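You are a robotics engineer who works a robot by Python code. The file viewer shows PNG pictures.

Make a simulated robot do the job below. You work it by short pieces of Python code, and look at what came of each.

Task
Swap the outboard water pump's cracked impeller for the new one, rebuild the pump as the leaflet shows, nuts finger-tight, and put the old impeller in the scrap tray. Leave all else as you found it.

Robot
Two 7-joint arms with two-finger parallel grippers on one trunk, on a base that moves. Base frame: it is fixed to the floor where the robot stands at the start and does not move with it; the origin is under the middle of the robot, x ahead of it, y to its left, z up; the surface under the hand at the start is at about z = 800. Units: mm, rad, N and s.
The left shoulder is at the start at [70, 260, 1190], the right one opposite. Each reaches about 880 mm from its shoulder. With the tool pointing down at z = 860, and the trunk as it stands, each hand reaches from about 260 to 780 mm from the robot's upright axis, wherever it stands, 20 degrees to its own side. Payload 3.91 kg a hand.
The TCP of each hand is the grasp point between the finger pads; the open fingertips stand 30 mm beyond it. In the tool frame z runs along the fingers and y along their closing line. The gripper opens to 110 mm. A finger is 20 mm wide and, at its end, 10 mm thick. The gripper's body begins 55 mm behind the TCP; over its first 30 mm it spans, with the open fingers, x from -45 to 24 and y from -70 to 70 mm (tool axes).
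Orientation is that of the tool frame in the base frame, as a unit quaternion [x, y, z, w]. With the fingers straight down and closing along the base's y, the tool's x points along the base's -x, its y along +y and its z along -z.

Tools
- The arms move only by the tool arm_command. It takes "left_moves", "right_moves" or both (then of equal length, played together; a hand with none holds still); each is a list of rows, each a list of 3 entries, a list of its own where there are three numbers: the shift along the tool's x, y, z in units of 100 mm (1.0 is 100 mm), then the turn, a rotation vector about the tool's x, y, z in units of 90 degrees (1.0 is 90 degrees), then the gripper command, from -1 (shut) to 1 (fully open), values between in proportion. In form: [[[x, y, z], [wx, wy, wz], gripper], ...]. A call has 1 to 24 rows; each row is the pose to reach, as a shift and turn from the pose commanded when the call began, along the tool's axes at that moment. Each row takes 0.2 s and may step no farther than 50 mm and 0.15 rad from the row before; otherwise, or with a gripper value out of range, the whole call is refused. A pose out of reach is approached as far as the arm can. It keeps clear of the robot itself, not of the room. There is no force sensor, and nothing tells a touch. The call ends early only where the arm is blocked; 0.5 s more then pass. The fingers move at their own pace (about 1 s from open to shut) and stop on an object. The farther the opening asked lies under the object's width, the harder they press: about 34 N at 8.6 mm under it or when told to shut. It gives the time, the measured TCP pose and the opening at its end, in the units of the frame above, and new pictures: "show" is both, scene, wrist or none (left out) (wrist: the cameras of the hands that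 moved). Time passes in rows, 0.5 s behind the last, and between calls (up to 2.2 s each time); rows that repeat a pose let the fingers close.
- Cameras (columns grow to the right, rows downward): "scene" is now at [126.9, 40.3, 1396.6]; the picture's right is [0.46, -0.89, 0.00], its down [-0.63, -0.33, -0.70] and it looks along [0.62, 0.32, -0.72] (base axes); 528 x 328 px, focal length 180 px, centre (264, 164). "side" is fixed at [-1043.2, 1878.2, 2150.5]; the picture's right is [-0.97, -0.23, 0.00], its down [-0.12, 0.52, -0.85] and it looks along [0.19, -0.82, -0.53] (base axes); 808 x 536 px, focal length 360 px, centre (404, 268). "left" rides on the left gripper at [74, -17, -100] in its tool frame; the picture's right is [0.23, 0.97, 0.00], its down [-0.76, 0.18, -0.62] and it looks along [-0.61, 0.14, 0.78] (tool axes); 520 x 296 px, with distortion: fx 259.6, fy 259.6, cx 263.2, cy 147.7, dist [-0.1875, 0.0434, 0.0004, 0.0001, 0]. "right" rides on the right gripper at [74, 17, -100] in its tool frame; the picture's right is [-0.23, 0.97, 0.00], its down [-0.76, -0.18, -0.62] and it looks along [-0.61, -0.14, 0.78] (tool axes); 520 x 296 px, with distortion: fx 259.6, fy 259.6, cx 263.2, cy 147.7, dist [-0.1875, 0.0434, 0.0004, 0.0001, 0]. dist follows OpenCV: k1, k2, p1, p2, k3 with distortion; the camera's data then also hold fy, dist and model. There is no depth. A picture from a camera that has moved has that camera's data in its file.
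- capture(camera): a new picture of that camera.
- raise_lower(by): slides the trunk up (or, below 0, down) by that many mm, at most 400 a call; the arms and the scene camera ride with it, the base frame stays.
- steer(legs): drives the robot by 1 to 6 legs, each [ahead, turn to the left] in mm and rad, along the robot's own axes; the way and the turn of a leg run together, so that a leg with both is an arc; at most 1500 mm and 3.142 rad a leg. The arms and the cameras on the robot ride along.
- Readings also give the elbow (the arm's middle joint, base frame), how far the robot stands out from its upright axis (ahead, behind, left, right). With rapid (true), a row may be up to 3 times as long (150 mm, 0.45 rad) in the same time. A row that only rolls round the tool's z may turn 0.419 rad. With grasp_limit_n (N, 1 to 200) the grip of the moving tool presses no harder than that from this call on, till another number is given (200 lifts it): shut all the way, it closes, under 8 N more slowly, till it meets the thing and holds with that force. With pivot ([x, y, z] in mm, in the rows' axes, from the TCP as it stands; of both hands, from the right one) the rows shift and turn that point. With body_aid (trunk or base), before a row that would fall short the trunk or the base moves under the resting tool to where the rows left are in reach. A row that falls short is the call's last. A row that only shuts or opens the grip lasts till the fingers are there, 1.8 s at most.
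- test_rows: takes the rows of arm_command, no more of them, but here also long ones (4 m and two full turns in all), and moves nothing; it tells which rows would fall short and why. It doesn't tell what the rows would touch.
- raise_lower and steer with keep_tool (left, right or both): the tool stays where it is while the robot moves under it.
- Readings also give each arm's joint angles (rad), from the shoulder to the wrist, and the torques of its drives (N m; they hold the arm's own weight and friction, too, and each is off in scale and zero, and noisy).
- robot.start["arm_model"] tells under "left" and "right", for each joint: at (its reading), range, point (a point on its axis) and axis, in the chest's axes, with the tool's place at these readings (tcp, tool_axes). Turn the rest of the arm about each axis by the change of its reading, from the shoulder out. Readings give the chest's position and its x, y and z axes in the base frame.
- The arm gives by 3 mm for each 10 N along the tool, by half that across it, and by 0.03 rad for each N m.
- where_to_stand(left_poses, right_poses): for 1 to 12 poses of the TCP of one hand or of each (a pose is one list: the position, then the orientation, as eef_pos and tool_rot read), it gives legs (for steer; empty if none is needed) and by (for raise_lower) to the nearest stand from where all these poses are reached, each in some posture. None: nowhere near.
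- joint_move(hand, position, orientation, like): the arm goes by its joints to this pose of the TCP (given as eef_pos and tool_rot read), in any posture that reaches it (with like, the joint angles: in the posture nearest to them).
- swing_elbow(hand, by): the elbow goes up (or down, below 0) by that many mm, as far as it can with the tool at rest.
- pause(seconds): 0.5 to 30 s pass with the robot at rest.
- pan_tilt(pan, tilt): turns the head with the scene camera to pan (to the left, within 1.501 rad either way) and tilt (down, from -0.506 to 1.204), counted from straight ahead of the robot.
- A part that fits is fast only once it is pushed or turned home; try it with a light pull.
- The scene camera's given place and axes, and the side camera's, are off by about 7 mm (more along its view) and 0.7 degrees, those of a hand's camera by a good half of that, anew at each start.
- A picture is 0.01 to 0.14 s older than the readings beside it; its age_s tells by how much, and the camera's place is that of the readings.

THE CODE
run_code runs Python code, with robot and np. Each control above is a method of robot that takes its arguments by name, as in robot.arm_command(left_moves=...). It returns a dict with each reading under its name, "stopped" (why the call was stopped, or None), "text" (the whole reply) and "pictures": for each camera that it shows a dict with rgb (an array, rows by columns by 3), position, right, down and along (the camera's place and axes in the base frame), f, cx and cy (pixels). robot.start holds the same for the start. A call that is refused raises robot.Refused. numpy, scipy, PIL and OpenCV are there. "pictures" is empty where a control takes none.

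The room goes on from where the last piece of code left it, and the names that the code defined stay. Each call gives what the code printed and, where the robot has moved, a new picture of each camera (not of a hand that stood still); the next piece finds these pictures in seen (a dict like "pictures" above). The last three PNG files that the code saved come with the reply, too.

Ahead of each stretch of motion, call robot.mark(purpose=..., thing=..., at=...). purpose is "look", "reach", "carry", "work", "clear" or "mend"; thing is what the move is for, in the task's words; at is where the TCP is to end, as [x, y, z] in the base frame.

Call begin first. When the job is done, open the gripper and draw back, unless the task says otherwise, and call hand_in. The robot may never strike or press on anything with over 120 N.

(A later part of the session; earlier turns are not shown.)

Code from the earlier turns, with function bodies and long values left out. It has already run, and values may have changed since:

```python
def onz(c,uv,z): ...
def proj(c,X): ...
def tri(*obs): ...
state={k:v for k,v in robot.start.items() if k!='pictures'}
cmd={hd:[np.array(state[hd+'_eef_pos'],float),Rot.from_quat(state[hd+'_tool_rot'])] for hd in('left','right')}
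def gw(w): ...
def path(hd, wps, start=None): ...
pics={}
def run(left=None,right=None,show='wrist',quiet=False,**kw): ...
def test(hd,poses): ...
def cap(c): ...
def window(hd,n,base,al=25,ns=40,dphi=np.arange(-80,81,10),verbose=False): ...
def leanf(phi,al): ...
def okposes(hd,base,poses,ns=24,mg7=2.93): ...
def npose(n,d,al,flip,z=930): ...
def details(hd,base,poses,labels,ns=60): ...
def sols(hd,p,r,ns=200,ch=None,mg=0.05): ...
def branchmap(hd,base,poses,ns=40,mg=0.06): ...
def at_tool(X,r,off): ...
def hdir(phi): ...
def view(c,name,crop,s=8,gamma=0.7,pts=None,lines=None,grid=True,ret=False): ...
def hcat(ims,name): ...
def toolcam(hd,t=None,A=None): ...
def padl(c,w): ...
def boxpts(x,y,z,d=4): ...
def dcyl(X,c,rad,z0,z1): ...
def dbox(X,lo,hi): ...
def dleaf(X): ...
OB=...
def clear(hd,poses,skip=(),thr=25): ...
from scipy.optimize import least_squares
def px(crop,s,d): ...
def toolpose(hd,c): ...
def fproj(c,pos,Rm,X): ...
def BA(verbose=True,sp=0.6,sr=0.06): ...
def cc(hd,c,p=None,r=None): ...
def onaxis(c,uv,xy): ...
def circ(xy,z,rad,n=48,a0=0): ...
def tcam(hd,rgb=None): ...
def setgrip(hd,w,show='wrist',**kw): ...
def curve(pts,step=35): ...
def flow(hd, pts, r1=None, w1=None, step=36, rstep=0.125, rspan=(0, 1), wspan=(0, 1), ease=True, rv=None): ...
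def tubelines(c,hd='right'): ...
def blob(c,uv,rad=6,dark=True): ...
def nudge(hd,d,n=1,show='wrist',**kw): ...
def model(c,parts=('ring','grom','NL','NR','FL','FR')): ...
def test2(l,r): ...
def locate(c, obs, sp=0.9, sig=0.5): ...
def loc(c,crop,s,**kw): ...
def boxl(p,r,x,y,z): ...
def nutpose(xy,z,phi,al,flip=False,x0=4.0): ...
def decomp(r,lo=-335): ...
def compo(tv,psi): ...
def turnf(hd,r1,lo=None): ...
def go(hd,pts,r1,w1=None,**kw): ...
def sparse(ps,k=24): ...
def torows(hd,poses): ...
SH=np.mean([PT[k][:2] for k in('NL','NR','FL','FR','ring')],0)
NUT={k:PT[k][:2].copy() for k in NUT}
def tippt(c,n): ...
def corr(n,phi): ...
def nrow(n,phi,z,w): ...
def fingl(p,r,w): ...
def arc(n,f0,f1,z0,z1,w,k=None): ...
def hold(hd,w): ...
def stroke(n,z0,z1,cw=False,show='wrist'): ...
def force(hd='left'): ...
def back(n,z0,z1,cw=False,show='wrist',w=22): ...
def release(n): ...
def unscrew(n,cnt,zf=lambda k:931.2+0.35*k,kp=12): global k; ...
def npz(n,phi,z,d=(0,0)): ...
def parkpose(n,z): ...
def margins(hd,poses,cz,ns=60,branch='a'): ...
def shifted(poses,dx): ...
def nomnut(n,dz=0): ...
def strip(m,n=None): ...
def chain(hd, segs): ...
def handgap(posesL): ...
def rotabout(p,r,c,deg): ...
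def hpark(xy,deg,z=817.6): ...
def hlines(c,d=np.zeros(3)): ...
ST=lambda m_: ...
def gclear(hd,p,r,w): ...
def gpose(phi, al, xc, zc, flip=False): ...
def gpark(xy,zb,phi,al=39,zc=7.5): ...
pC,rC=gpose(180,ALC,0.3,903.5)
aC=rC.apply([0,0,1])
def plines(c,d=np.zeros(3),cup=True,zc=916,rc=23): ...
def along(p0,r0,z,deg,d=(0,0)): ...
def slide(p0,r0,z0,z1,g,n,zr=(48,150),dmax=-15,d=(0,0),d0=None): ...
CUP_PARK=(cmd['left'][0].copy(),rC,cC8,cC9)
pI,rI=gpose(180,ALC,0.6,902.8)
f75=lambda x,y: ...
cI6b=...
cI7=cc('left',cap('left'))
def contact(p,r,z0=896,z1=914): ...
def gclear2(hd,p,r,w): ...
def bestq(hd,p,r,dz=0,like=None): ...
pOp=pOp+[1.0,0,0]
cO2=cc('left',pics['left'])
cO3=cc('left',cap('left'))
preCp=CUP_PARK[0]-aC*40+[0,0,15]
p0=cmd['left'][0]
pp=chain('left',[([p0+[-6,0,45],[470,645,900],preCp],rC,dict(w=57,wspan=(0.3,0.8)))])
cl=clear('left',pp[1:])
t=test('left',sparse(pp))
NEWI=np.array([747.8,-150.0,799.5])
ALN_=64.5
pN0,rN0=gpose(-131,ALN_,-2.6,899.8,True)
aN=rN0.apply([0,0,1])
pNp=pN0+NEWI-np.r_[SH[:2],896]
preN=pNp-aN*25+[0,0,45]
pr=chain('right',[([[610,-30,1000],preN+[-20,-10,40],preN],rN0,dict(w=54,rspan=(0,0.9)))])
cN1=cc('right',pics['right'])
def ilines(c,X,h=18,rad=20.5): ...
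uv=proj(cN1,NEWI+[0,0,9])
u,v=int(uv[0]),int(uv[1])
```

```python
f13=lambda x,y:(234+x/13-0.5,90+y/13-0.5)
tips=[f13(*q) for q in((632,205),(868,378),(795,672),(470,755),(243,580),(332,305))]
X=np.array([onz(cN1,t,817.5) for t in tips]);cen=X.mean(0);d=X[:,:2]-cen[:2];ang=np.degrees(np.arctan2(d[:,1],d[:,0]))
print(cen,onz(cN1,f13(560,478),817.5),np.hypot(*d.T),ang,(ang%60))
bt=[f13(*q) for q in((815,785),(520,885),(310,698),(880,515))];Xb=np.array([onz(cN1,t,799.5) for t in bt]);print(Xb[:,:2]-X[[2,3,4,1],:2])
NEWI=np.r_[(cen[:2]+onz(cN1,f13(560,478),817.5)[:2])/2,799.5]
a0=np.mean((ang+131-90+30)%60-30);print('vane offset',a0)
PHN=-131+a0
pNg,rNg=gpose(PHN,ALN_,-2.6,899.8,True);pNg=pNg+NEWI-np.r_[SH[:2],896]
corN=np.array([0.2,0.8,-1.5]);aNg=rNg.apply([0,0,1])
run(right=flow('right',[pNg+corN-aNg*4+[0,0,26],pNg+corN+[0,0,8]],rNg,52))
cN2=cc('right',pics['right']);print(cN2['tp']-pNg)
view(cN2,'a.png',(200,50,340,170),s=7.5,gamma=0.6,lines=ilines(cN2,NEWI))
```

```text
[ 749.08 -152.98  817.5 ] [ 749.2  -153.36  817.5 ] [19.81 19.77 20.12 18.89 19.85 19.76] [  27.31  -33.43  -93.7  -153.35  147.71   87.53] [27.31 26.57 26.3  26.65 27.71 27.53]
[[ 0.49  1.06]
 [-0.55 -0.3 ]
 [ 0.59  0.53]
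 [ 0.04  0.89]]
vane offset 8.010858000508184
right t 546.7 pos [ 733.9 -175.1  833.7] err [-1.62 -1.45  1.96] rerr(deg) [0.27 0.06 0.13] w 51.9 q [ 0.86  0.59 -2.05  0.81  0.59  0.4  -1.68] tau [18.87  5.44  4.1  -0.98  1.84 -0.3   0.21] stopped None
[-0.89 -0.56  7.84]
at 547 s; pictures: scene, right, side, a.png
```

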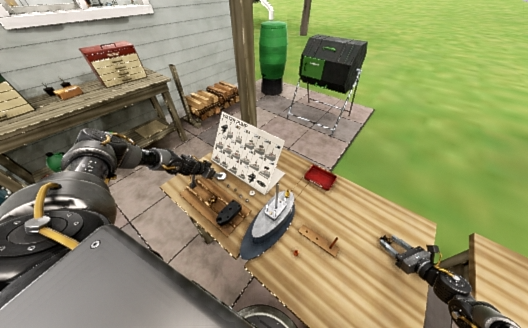

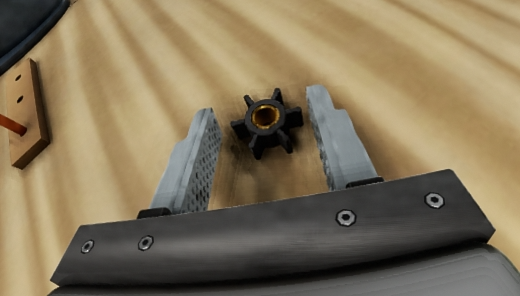

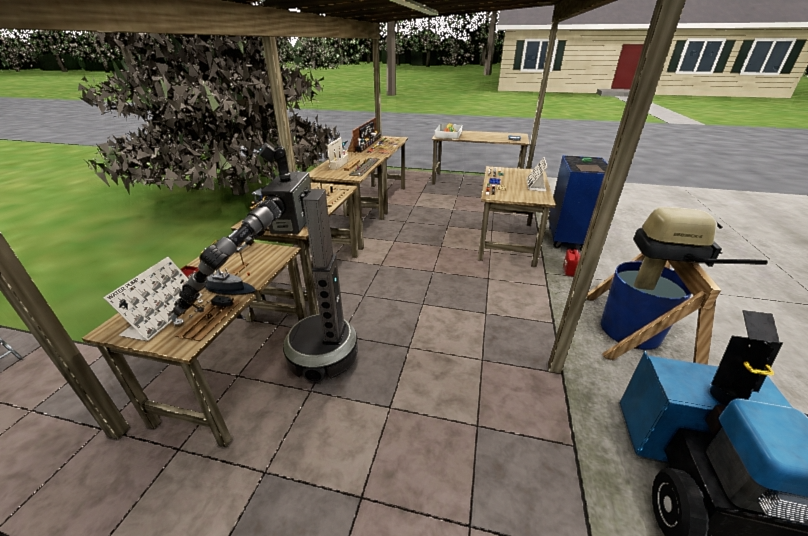

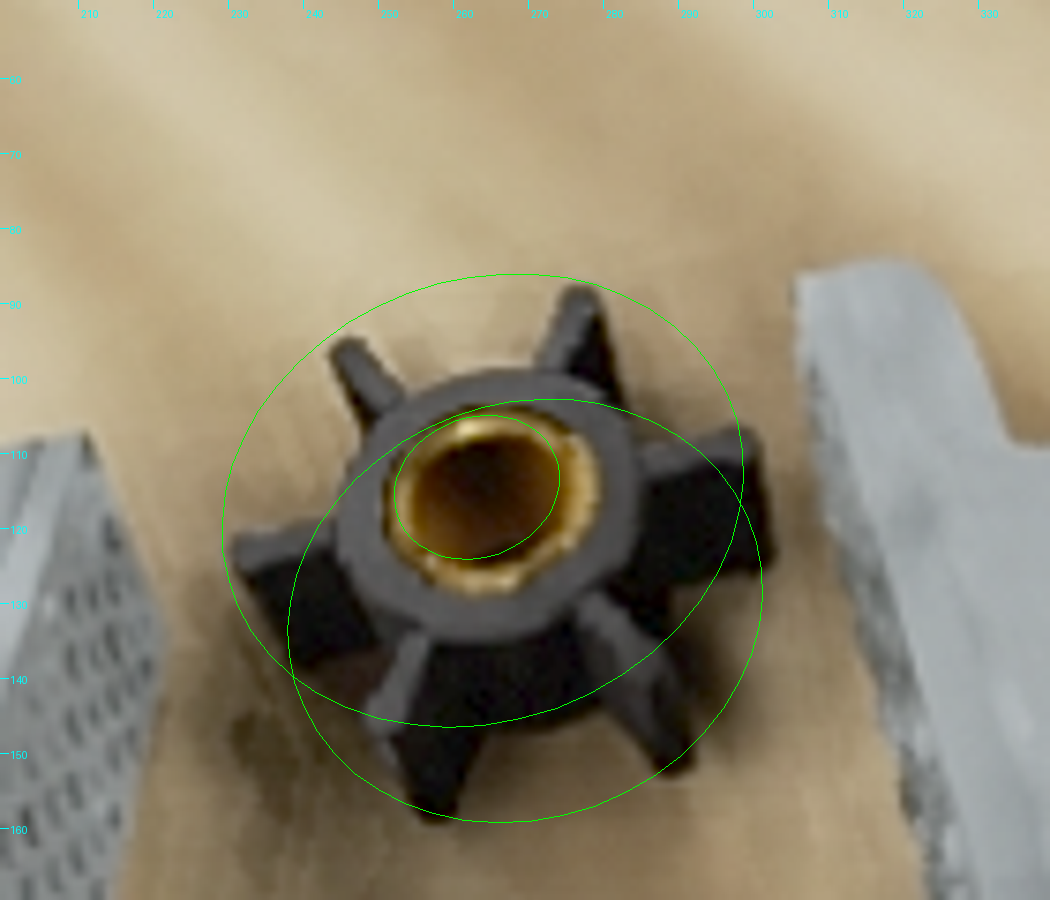

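```python
g75=lambda x,y:(200+x/7.5-0.5,50+y/7.5-0.5)
h2=onz(cN2,g75(490,498),817.5);print(h2,tri((cN1,f13(560,478)),(cN2,g75(490,498))))
T2=np.array([onz(cN2,g75(*q),817.5) for q in((580,293),(745,440),(243,548),(345,347))]);print(np.hypot(*(T2[:,:2]-h2[:2]).T))
want=pNg+np.r_[h2[:2]-NEWI[:2],0]
e=want+[0,0,8]-cN2['tp'];print('e',e)
tgt=cmd['right'][0]+e*[0.85,0.85,0]+[0,0,-7.2]
run(right=path('right',[dict(p=tgt,n=2,w=49)]))
cN3=cc('right',pics['right']);NEWI2=np.r_[h2[:2],799.5];print(cN3['tp']-want)
view(cN3,'a.png',(200,50,340,170),s=7.5,gamma=0.6,lines=ilines(cN3,NEWI2))
```

```text
[ 749.18 -154.79  817.5 ] (array([ 751.43, -149.65,  809.78]), [0.33, 0.33])
[20.06 19.85 19.76 20.2 ]
e [ 0.93 -1.06  0.16]
right t 547.6 pos [ 734.3 -174.1  826.9] err [-2.02  0.45  2.36] rerr(deg) [0.16 0.06 0.03] w 48.8 q [ 0.83  0.57 -2.03  0.75  0.6   0.43 -1.67] tau [19.    5.62  3.96 -0.86  1.94 -0.25  0.21] stopped None
[-1.46  0.68  1.53]
at 548 s; pictures: scene, right, side, a.png
```

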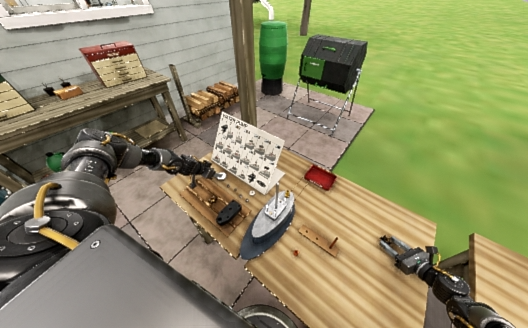

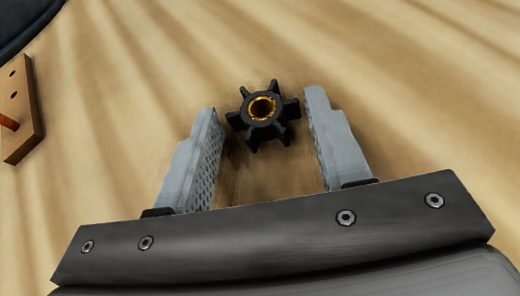

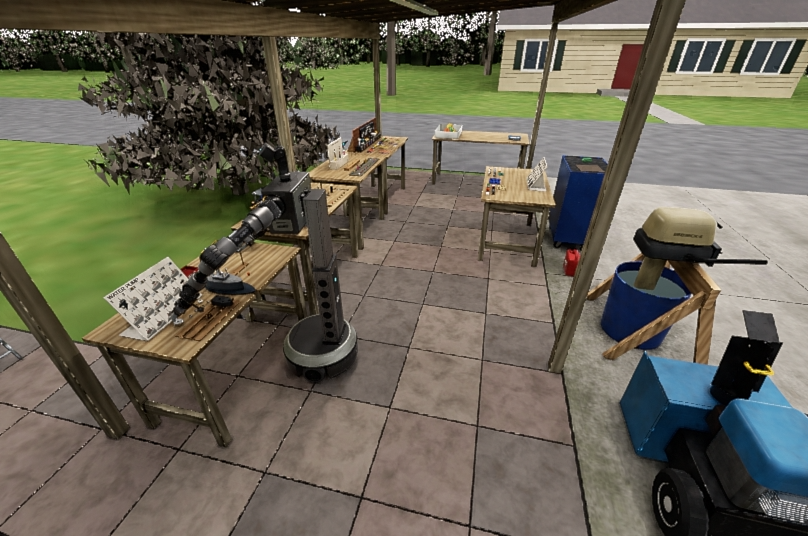

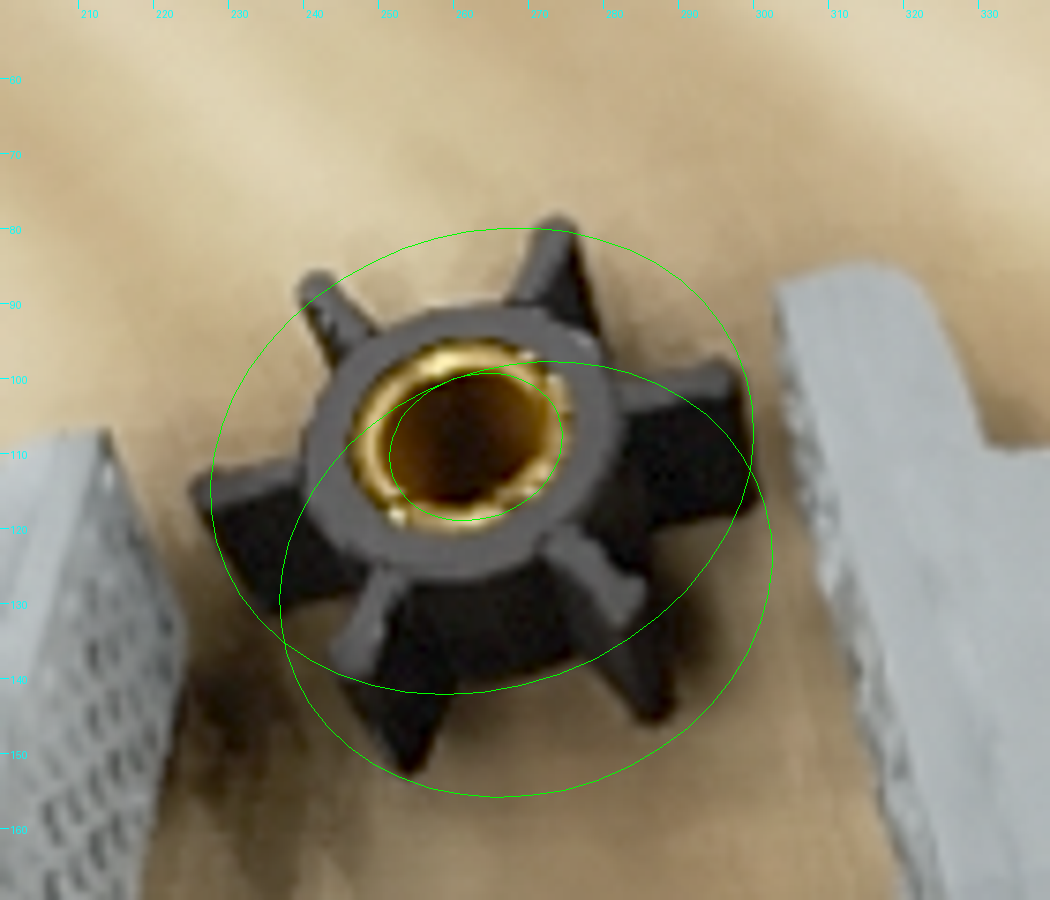

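```python
topU=[g75(*q) for q in((559,215),(737,372),(637,613),(352,673),(190,492),(311,274))]
botU={1:g75(757,503),2:g75(664,718),3:g75(408,772),4:g75(268,610)}
def fitimp(c,topU,botU,hub,R=20.75):
    def f(x):
        a=np.radians(x[3]-60*np.arange(6));T=np.c_[x[0]+R*np.cos(a),x[1]+R*np.sin(a),np.full(6,x[2])]
        r=[(proj(c,T)-topU).ravel(),(proj(c,x[:3])-hub)*2]+[proj(c,T[k]-[0,0,x[4]])-np.array(u) for k,u in botU.items()]
        return np.concatenate(r)
    s=least_squares(f,[749,-154,818,27,18]);return s.x,s.fun.round(1)
x,res=fitimp(cN3,topU,botU,g75(461,437));print(x,res)
offN=cN3['tr'].inv().apply(x[:3]-cN3['tp']);print('hub top in tool',offN)
print('wanted',rN0.inv().apply(np.r_[SH[:2],896+x[4]]-pN0))
corner=cN3['tp']+cN3['tr'].apply([-10,0,30]);print('corner z above impeller bottom',corner[2]-(x[2]-x[4]))
# the old impeller's height, from the left camera when seated
print(onaxis(cI6b,f75(508,672),SH[:2]))
```

```text
[ 749.08 -153.22  817.59   28.11   17.8 ] [ 0.5  0.7 -0.1  0.1  0.  -0.2 -0.6 -0.1  0.7  0.3 -0.4  0.9 -0.  -1.  -0.1 -0.3  0.5  0.5 -0.1  0.4 -0.4 -0.4]
hub top in tool [ 3.24  0.66 28.2 ]
wanted [ 3.75  0.   26.32]
corner z above impeller bottom 5.06868691749014
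(array([545.97, 278.98, 913.52]), np.float64(0.025691016245708763))
at 548 s; pictures: none, as the robot has not moved
```

```python
HI=17.8
tgt=cmd['right'][0]+rNg.apply([-0.4,0.6,2.0])
run(right=[(tgt,rNg,gw(49)),(tgt,rNg,gw(49)),(tgt,rNg,-1.0)],grasp_limit_n=200)
cN4=cc('right',cap('right'))
view(cN4,'a.png',(200,50,340,170),s=7.5,gamma=0.6,lines=ilines(cN4,cN4['tp']+cN4['tr'].apply([3.75,0,26.3])-[0,0,HI],h=HI,rad=20.75))
```

```text
right t 549.3 pos [ 737.4 -174.3  826.1] err [-0.31 -0.79  2.78] rerr(deg) [ 0.34  0.05 -0.03] w 41.4 q [ 0.83  0.56 -2.02  0.72  0.59  0.44 -1.67] tau [18.29  5.4   3.83 -1.93  1.88 -0.35  0.21] stopped None
at 549 s; pictures: scene, right, side, a.png
```

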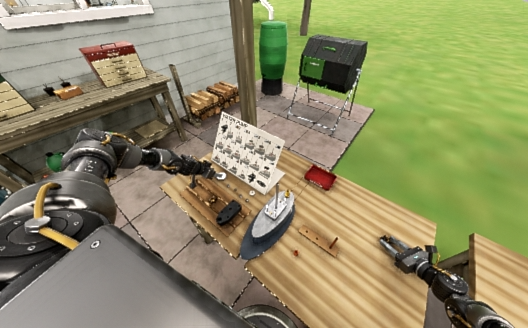

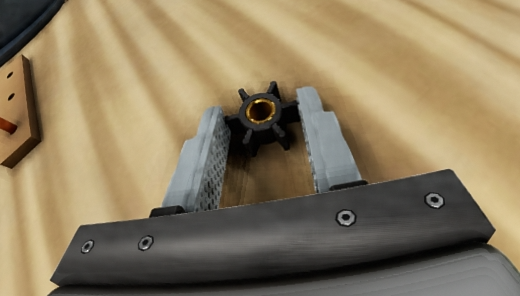

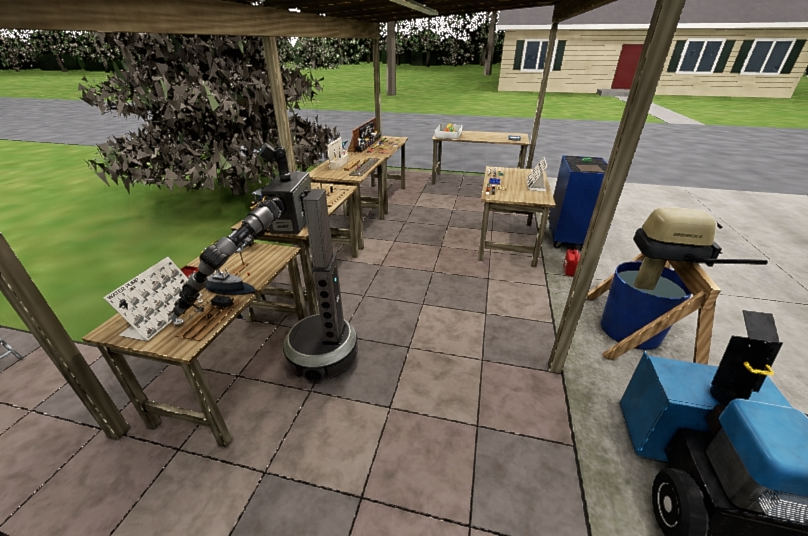

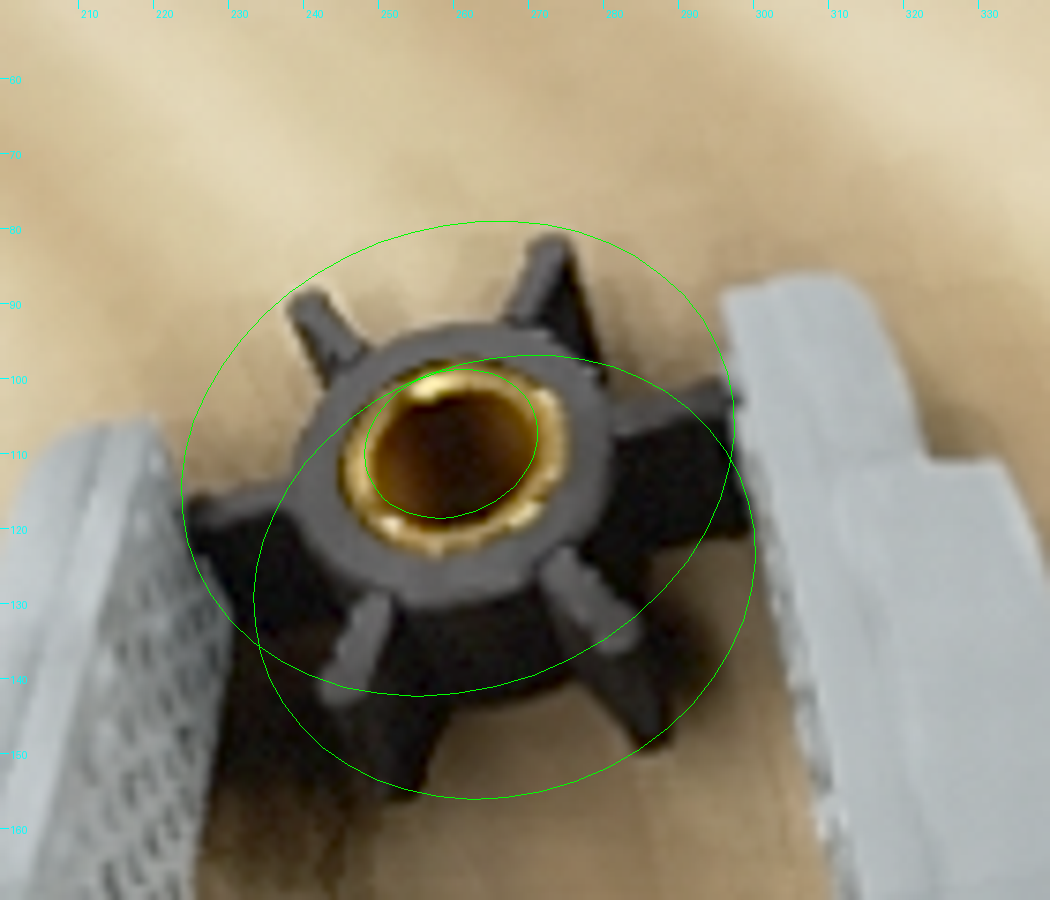

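```python
topU=[g75(*q) for q in((553,233),(732,392),(630,641),(337,702),(183,513),(304,292))]
botU={2:g75(662,745),3:g75(403,800)}
x,res=fitimp(cN4,topU,botU,g75(455,457));print(x,res)
offN=cN4['tr'].inv().apply(x[:3]-cN4['tp']);upN=cN4['tr'].inv().apply([0,0,1]);print('hub top in tool',offN,upN, rNg.inv().apply([0,0,1]))
hubN=g75(455,457)
def npose(z,phi=-131,d=(0,0)):   # z: height of the impeller's underside
    r=leanf(phi,ALN_);return at_tool(np.r_[SH[0]+d[0],SH[1]+d[1],z+HI],r,offN),r
for phi in(-133,-132,-131,-130,-129):
    p,r=npose(896,phi);print(phi,np.round(gclear2('right',p,r,41.4),1),np.round(gclear2('right',p,r,45),1),contact(p,r))
pT,rT2=npose(1072,-130.5)
p0=cmd['right'][0]
pr=chain('right',[([p0+[0,0,90],[600,120,1105],pT+[8,-25,14],pT],rT2,dict())])
print(len(pr),test('right',sparse(pr)),clear('right',[(p,r,gw(41)) for p,r,g in pr[1:]],thr=40))
print(clear('right',[npose(z,-130.5)+(gw(45),) for z in(896,910,930,1000)],thr=30))
```

```text
[ 749.94 -153.54  817.96   27.84   17.61] [ 0.8  0.6  0.3  0.2  0.2 -0.4  0.  -0.4  0.1  0.4 -0.5  0.8 -0.3 -0.6  0.2  0.3 -0.5 -0. ]
hub top in tool [ 3.33  0.16 25.1 ] [ 0.9  -0.   -0.43] [ 0.9  -0.   -0.43]
-133 [0.9 4.2 8.7 3.7] [-0.3  4.2  8.7  3.7] 11.75
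-132 [1.4 4.  8.7 3.7] [0.3 4.  8.7 3.7] 11.75
-131 [2.1 3.8 8.7 3.7] [1.  3.8 8.7 3.7] 11.75
-130 [2.3 3.7 8.7 3.7] [1.7 3.7 8.7 3.7] 11.75
-129 [1.7 3.4 8.7 3.7] [2.4 3.4 8.7 3.7] 11.75
19 every row is in reach {('fing', 'shaft'): (19.2, 17)}
{('fing', 'shaft'): (16.3, 0), ('fing', 'hous'): (3.7, 0), ('fing', 'unit'): (23.7, 0), ('fing', 'sNL'): (1.4, 0), ('fing', 'sNR'): (4.4, 0), ('fing', 'sFL'): (28.0, 1), ('fing', 'sFR'): (3.3, 1), ('body', 'unit'): (28.7, 0)}
at 549 s; pictures: scene, side
```

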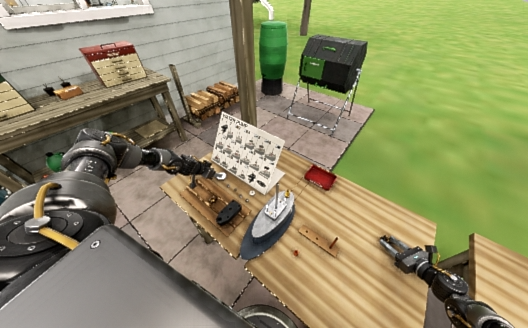

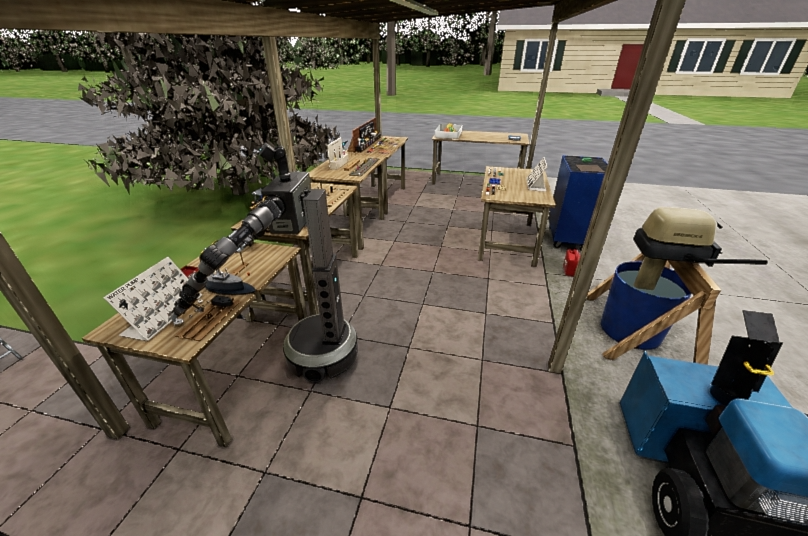

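```python
PHI_N=-129.7
pT,rT2=npose(1073,PHI_N);uN=np.array([np.cos(np.radians(PHI_N)),np.sin(np.radians(PHI_N)),0])
pA=pT+uN*38
p0=cmd['right'][0]
pr=chain('right',[([p0+[0,0,90],[560,110,1090],pA],rT2,dict())])
print(len(pr),test('right',sparse(pr)),clear('right',[(p,r,gw(41)) for p,r,g in pr[1:]],thr=40))
robot.mark(purpose='carry',thing='new impeller',at=[float(v) for v in npose(896,PHI_N)[0]])
run(right=pr)
cN5=cc('right',pics['right']);print(cN5['tp']-pA)
def slines(c): return [proj(c,circ(SH,1064,4.3)),proj(c,circ(SH,1062,6))]+plines(c,cup=False)
def nl(c): return ilines(c,c['tp']+c['tr'].apply(offN)-[0,0,HI],h=HI,rad=20.75)
view(cN5,'a.png',(190,45,350,200),s=6.5,gamma=0.7,lines=slines(cN5)+nl(cN5))
```

```text
18 every row is in reach {}
right t 553.6 pos [ 507.4  230.6 1097.9] err [ 1.21 -0.74 -0.7 ] rerr(deg) [0.23 0.01 0.38] w 41.4 q [ 1.2   0.08 -1.85  1.96  0.12 -1.23 -1.71] tau [19.04 -4.06  8.66  3.1   1.36 -0.25  0.23] stopped None
[ 0.98 -1.23 -0.32]
at 554 s; pictures: scene, right, side, a.png
```

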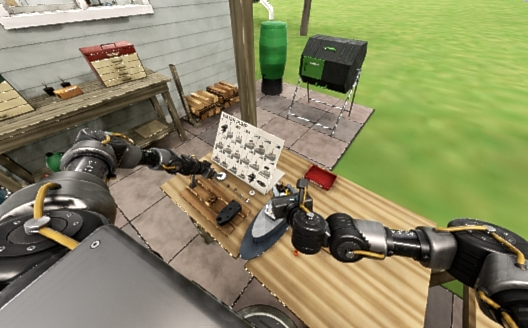

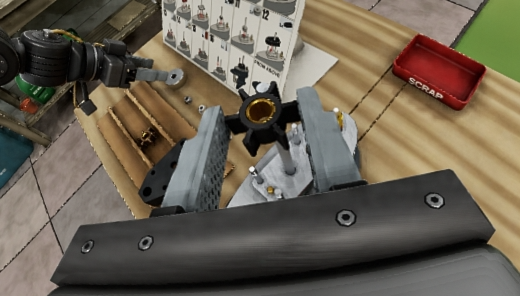

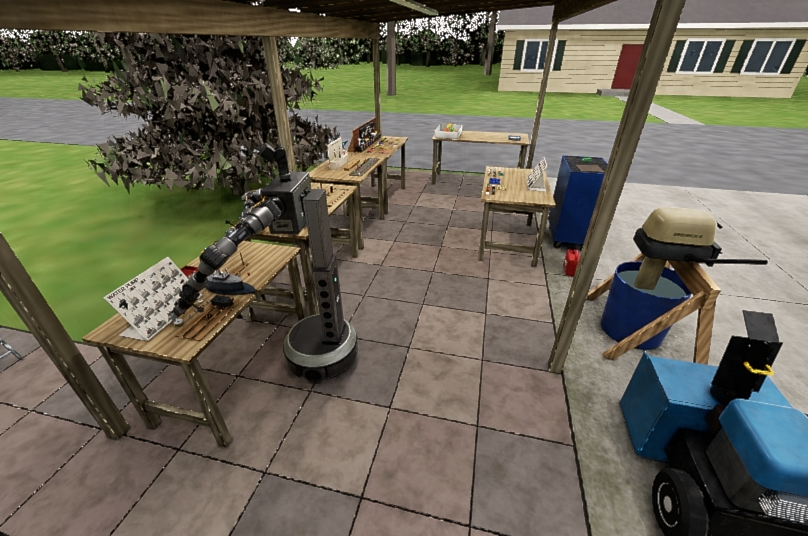

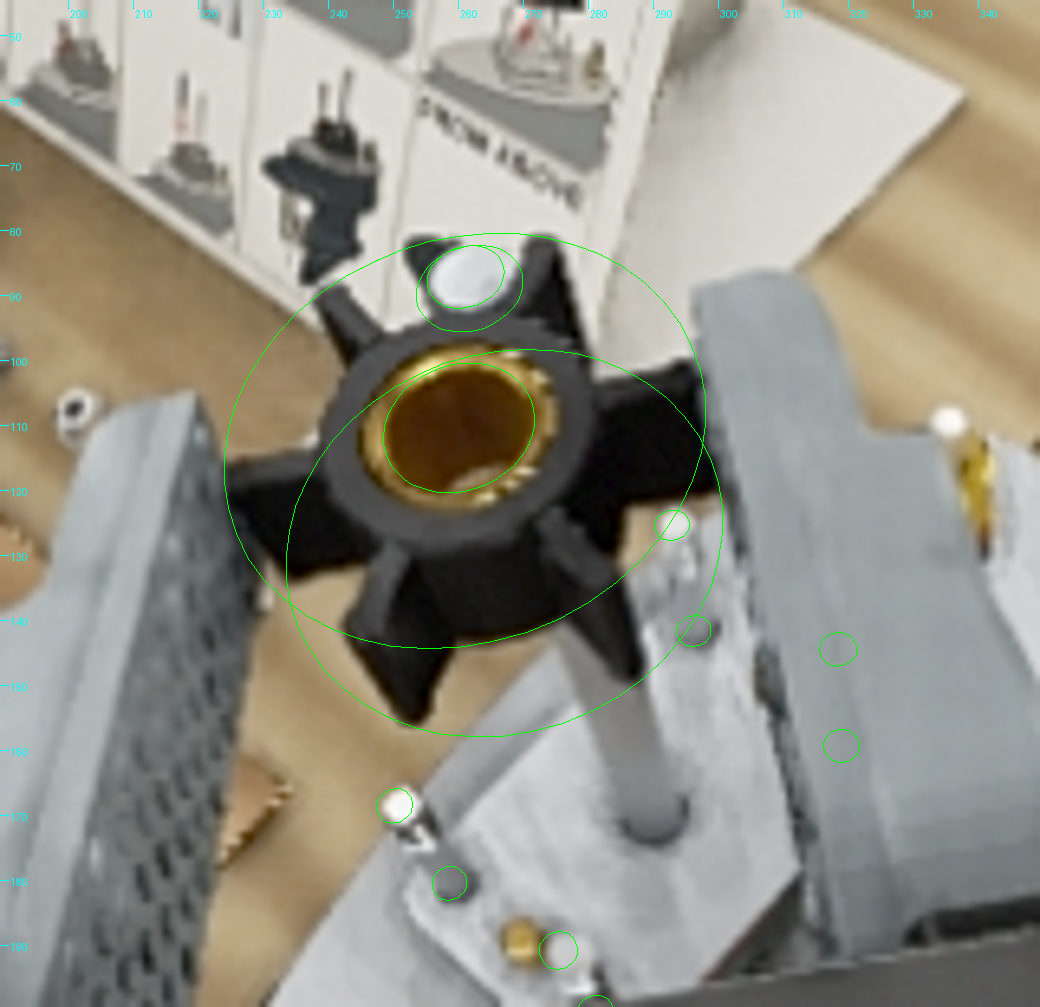

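```python
f65=lambda x,y:(190+x/6.5-0.5,45+y/6.5-0.5)
cN5b=locate(cN5,[(np.r_[SH[:2],1064],f65(468,277)),(np.r_[NUT['NL'][:2],939.4],f65(398,805)),(np.r_[NUT['FL'][:2],939.4],f65(673,524))])
e=cN5b['tp']-pA;print(e)
corN=-e*[0.8,0.8,0]
run(right=path('right',[dict(p=pT+corN+uN*6,n=2),dict(p=npose(1068,PHI_N)[0]+corN,n=2)]))
cN6=cc('right',pics['right']);print(cN6['tp']+cN6['tr'].apply(offN)-[0,0,HI])
view(cN6,'a.png',(200,60,350,220),s=6.5,gamma=0.7,lines=slines(cN6)+[proj(cN6,[np.r_[SH[:2]+s*6*np.array([-uN[1],uN[0]]),z] for z in range(900,1064,8)]) for s in(-1,1)])
```

```text
locate [-0.28  0.1   0.17] res [ 0.  -0.1 -0.2  0.1  0.1  0.1]
[ 0.7  -1.13 -0.15]
right t 555.1 pos [ 530.8  261.4 1096.1] err [ 0.9  -0.07  2.5 ] rerr(deg) [0.23 0.01 0.38] w 41.4 q [ 1.13  0.04 -1.74  1.81  0.03 -1.14 -1.74] tau [18.88 -4.17  8.53  3.52  1.39 -0.11  0.27] stopped None
[ 545.71  279.87 1070.37]
at 555 s; pictures: scene, right, side, a.png
```

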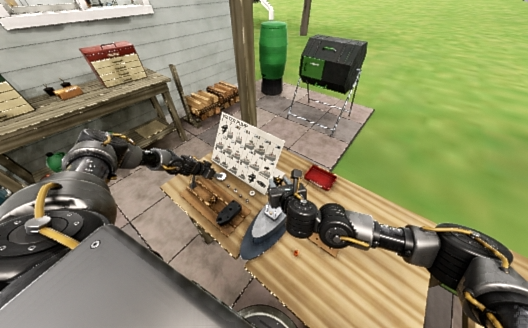

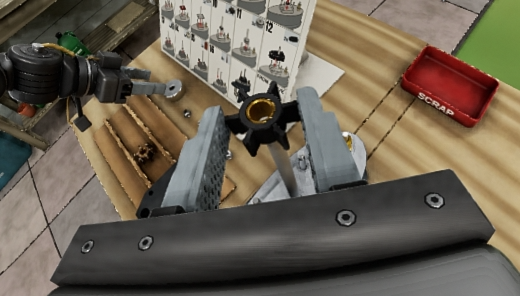

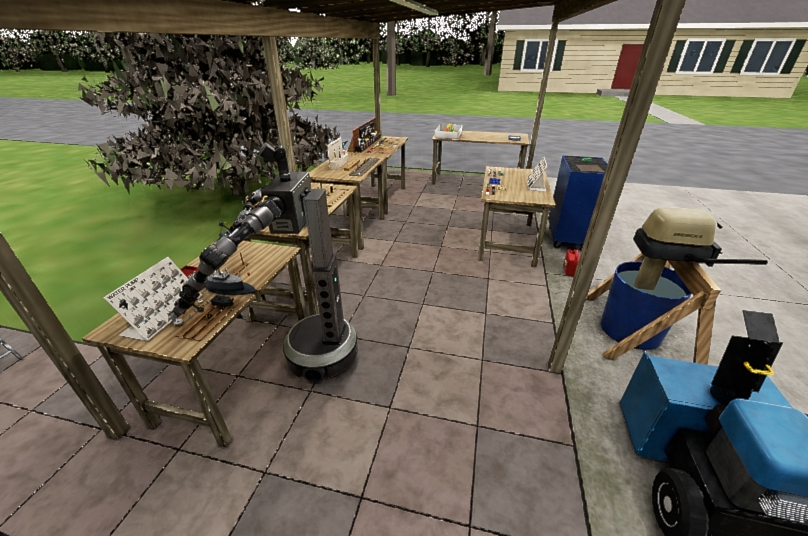

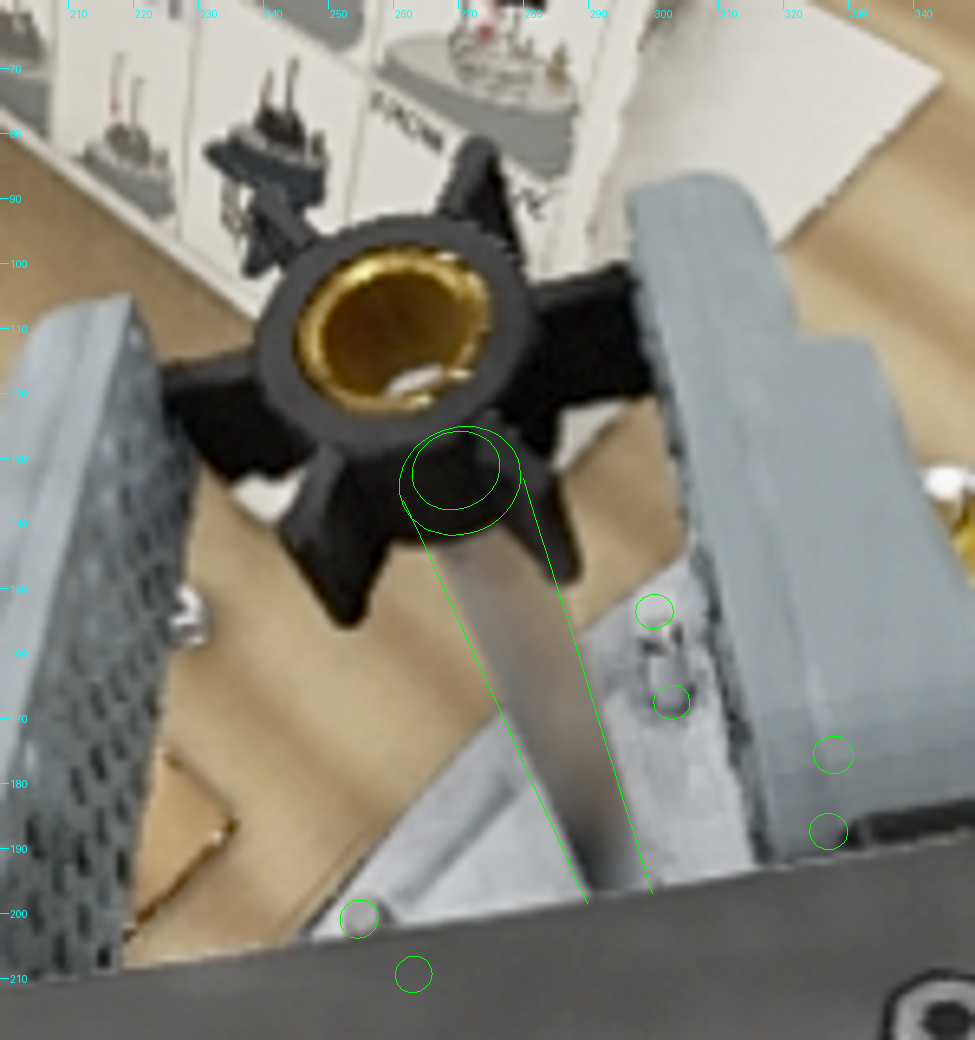

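```python
corN=corN+[0.2,-0.6,0]
run(right=path('right',[dict(p=npose(1063.5,PHI_N)[0]+corN,n=1),dict(p=npose(1055,PHI_N)[0]+corN,n=4)]))
cN7=cc('right',pics['right']);print(cN7['tp']+cN7['tr'].apply(offN)-[0,0,HI])
view(cN7,'a.png',(200,60,350,220),s=6.5,gamma=0.7,lines=slines(cN7)+nl(cN7))
```

```text
right t 556.3 pos [ 529.1  259.7 1082.9] err [-1.   -1.17  2.3 ] rerr(deg) [ 0.24 -0.09  0.21] w 41.4 q [ 1.14  0.04 -1.8   1.8   0.1  -1.12 -1.75] tau [18.22 -4.48  8.8   3.7   1.22  0.02  0.27] stopped None
[ 544.88  278.4  1056.79]
at 556 s; pictures: scene, right, side, a.png
```

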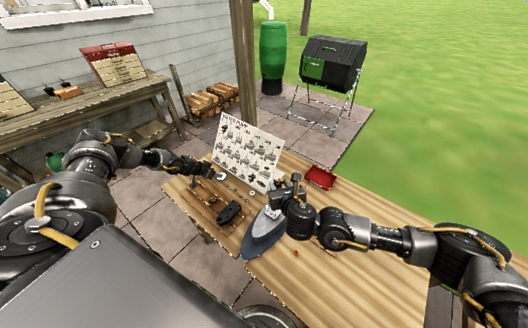

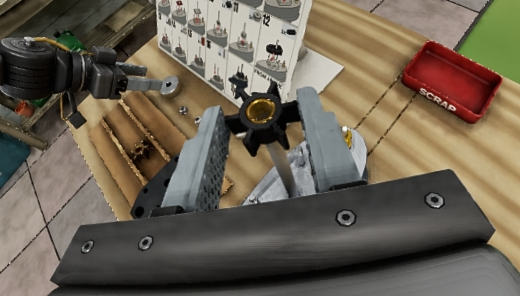

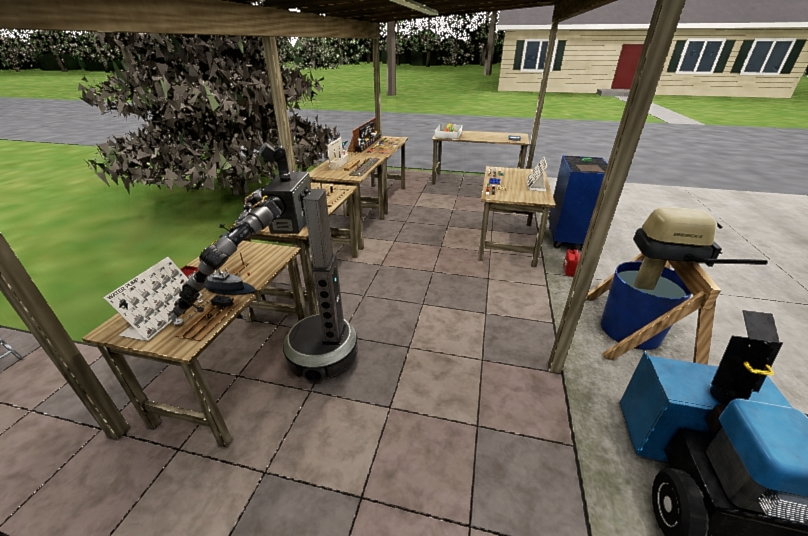

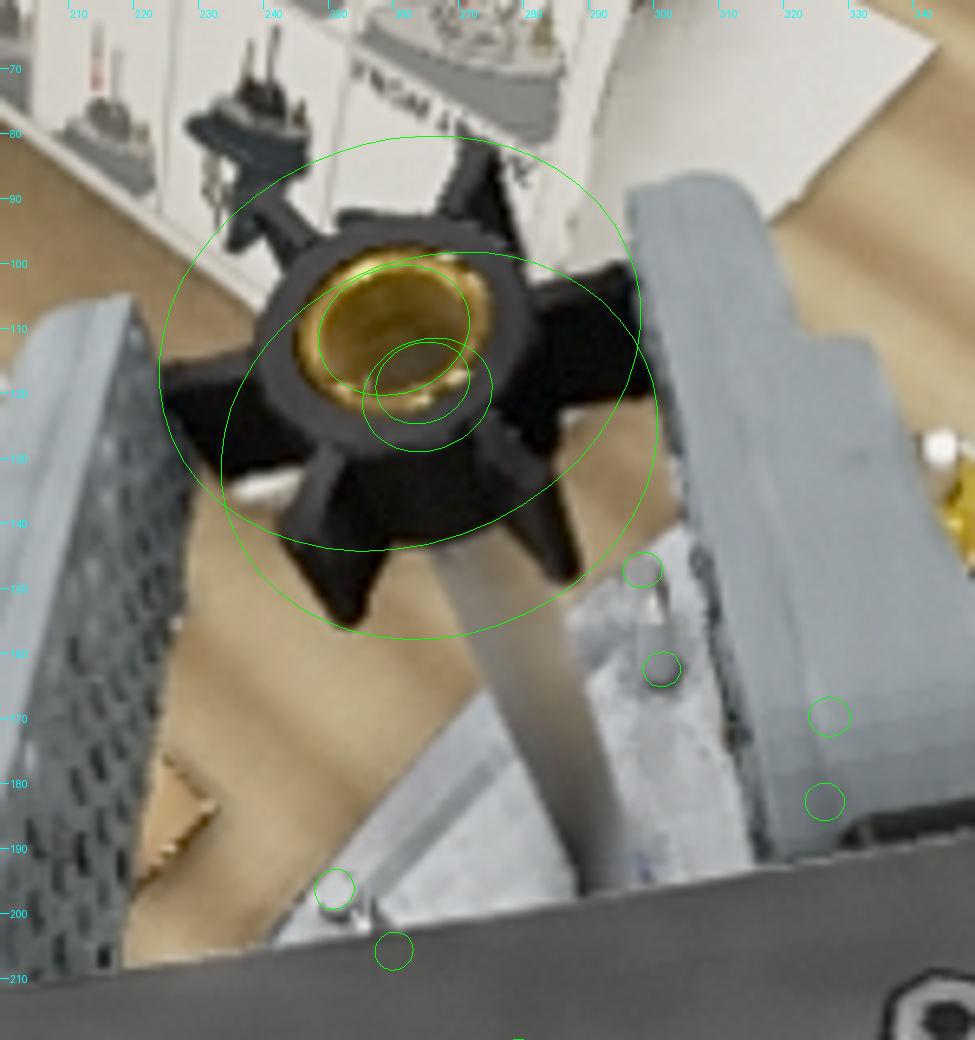

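```python
corN=corN+[0.5,0.3,0]
run(right=flow('right',[npose(940,PHI_N)[0]+corN],step=24))
cN8=cc('right',pics['right']);print(cN8['tp']+cN8['tr'].apply(offN)-[0,0,HI])
def fl(c,w):
    o=[]
    for s in(-1,1):
        o.append(proj(c,c['tp']+c['tr'].apply([[-10,s*w/2,-30],[-10,s*w/2,30],[10,s*w/2,30],[10,s*w/2,-30]])))
    return o
view(cN8,'a.png',(180,50,380,220),s=5.2,gamma=0.7,lines=plines(cN8,cup=False)+nl(cN8))
```

```text
right t 558.1 pos [531.4 260.4 966.2] err [ 0.8  -0.77  0.6 ] rerr(deg) [ 0.2  -0.01  0.24] w 41.4 q [ 1.06 -0.04 -2.1   1.51  0.44 -0.93 -1.8 ] tau [18.74 -4.81  7.92  3.03  1.52 -0.11  0.25] stopped None
[546.58 278.44 941.07]
at 558 s; pictures: scene, right, side, a.png
```

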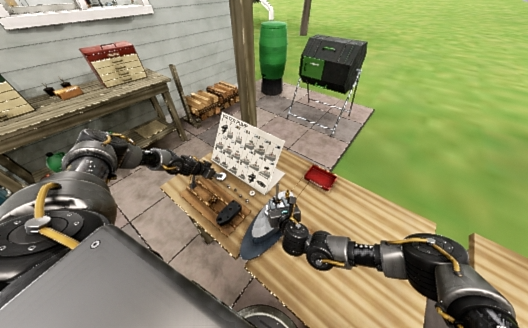

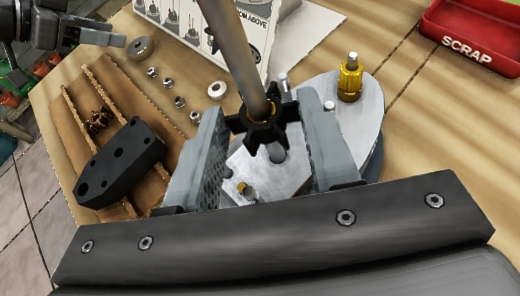

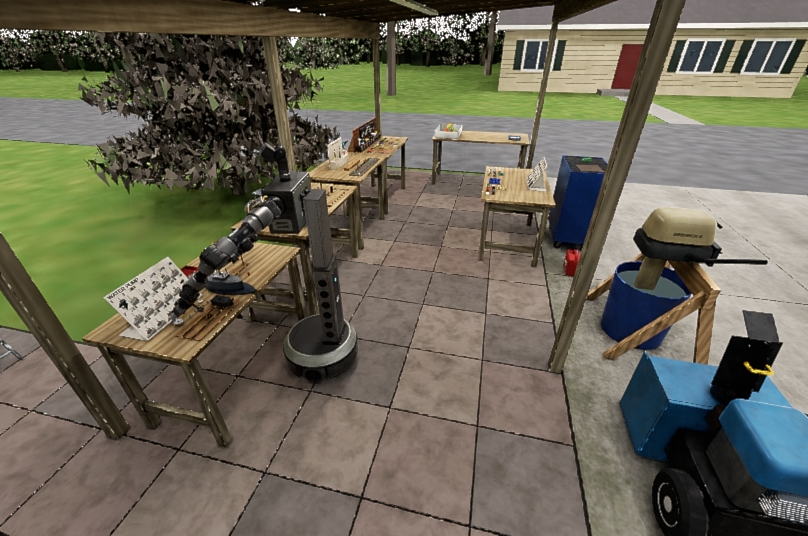

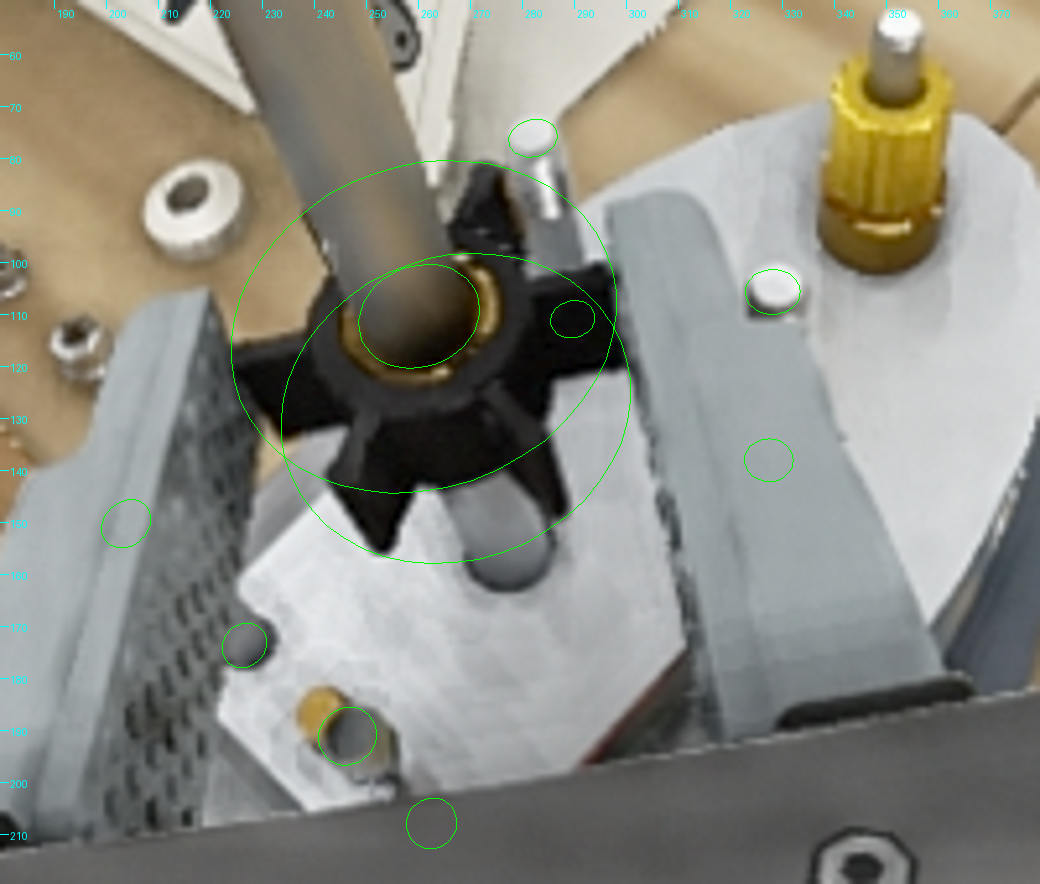

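```python
corN=corN+[-0.2,0.2,0]
run(right=path('right',[dict(p=npose(922,PHI_N)[0]+corN,n=3)]),show='none')
e=np.array(state['right_eef_pos'])-cmd['right'][0]
assert e[2]<3.5
run(right=path('right',[dict(p=npose(901,PHI_N)[0]+corN,n=4)]))
cN9=cc('right',pics['right']);print(cN9['tp']+cN9['tr'].apply(offN)-[0,0,HI])
view(cN9,'a.png',(160,20,380,220),s=4.8,gamma=0.7,lines=plines(cN9,cup=False)+nl(cN9))
```

```text
right t 559.0 pos [530.4 260.5 948.6] err [ 0.   -0.87  1.  ] rerr(deg) [ 0.24 -0.09  0.21] w 41.4 q [ 1.03 -0.05 -2.13  1.46  0.46 -0.9  -1.8 ] tau [17.19 -5.22  7.18  2.72  1.54 -0.02  0.21] stopped None
right t 560.1 pos [530.7 260.8 928. ] err [ 0.3  -0.57  1.4 ] rerr(deg) [ 0.24 -0.09  0.21] w 41.4 q [ 0.99 -0.07 -2.16  1.38  0.48 -0.85 -1.79] tau [16.98 -6.21  7.29  2.58  1.68 -0.16  0.13] stopped None
[545.91 279.36 901.72]
at 560 s; pictures: scene, right, side, a.png
```

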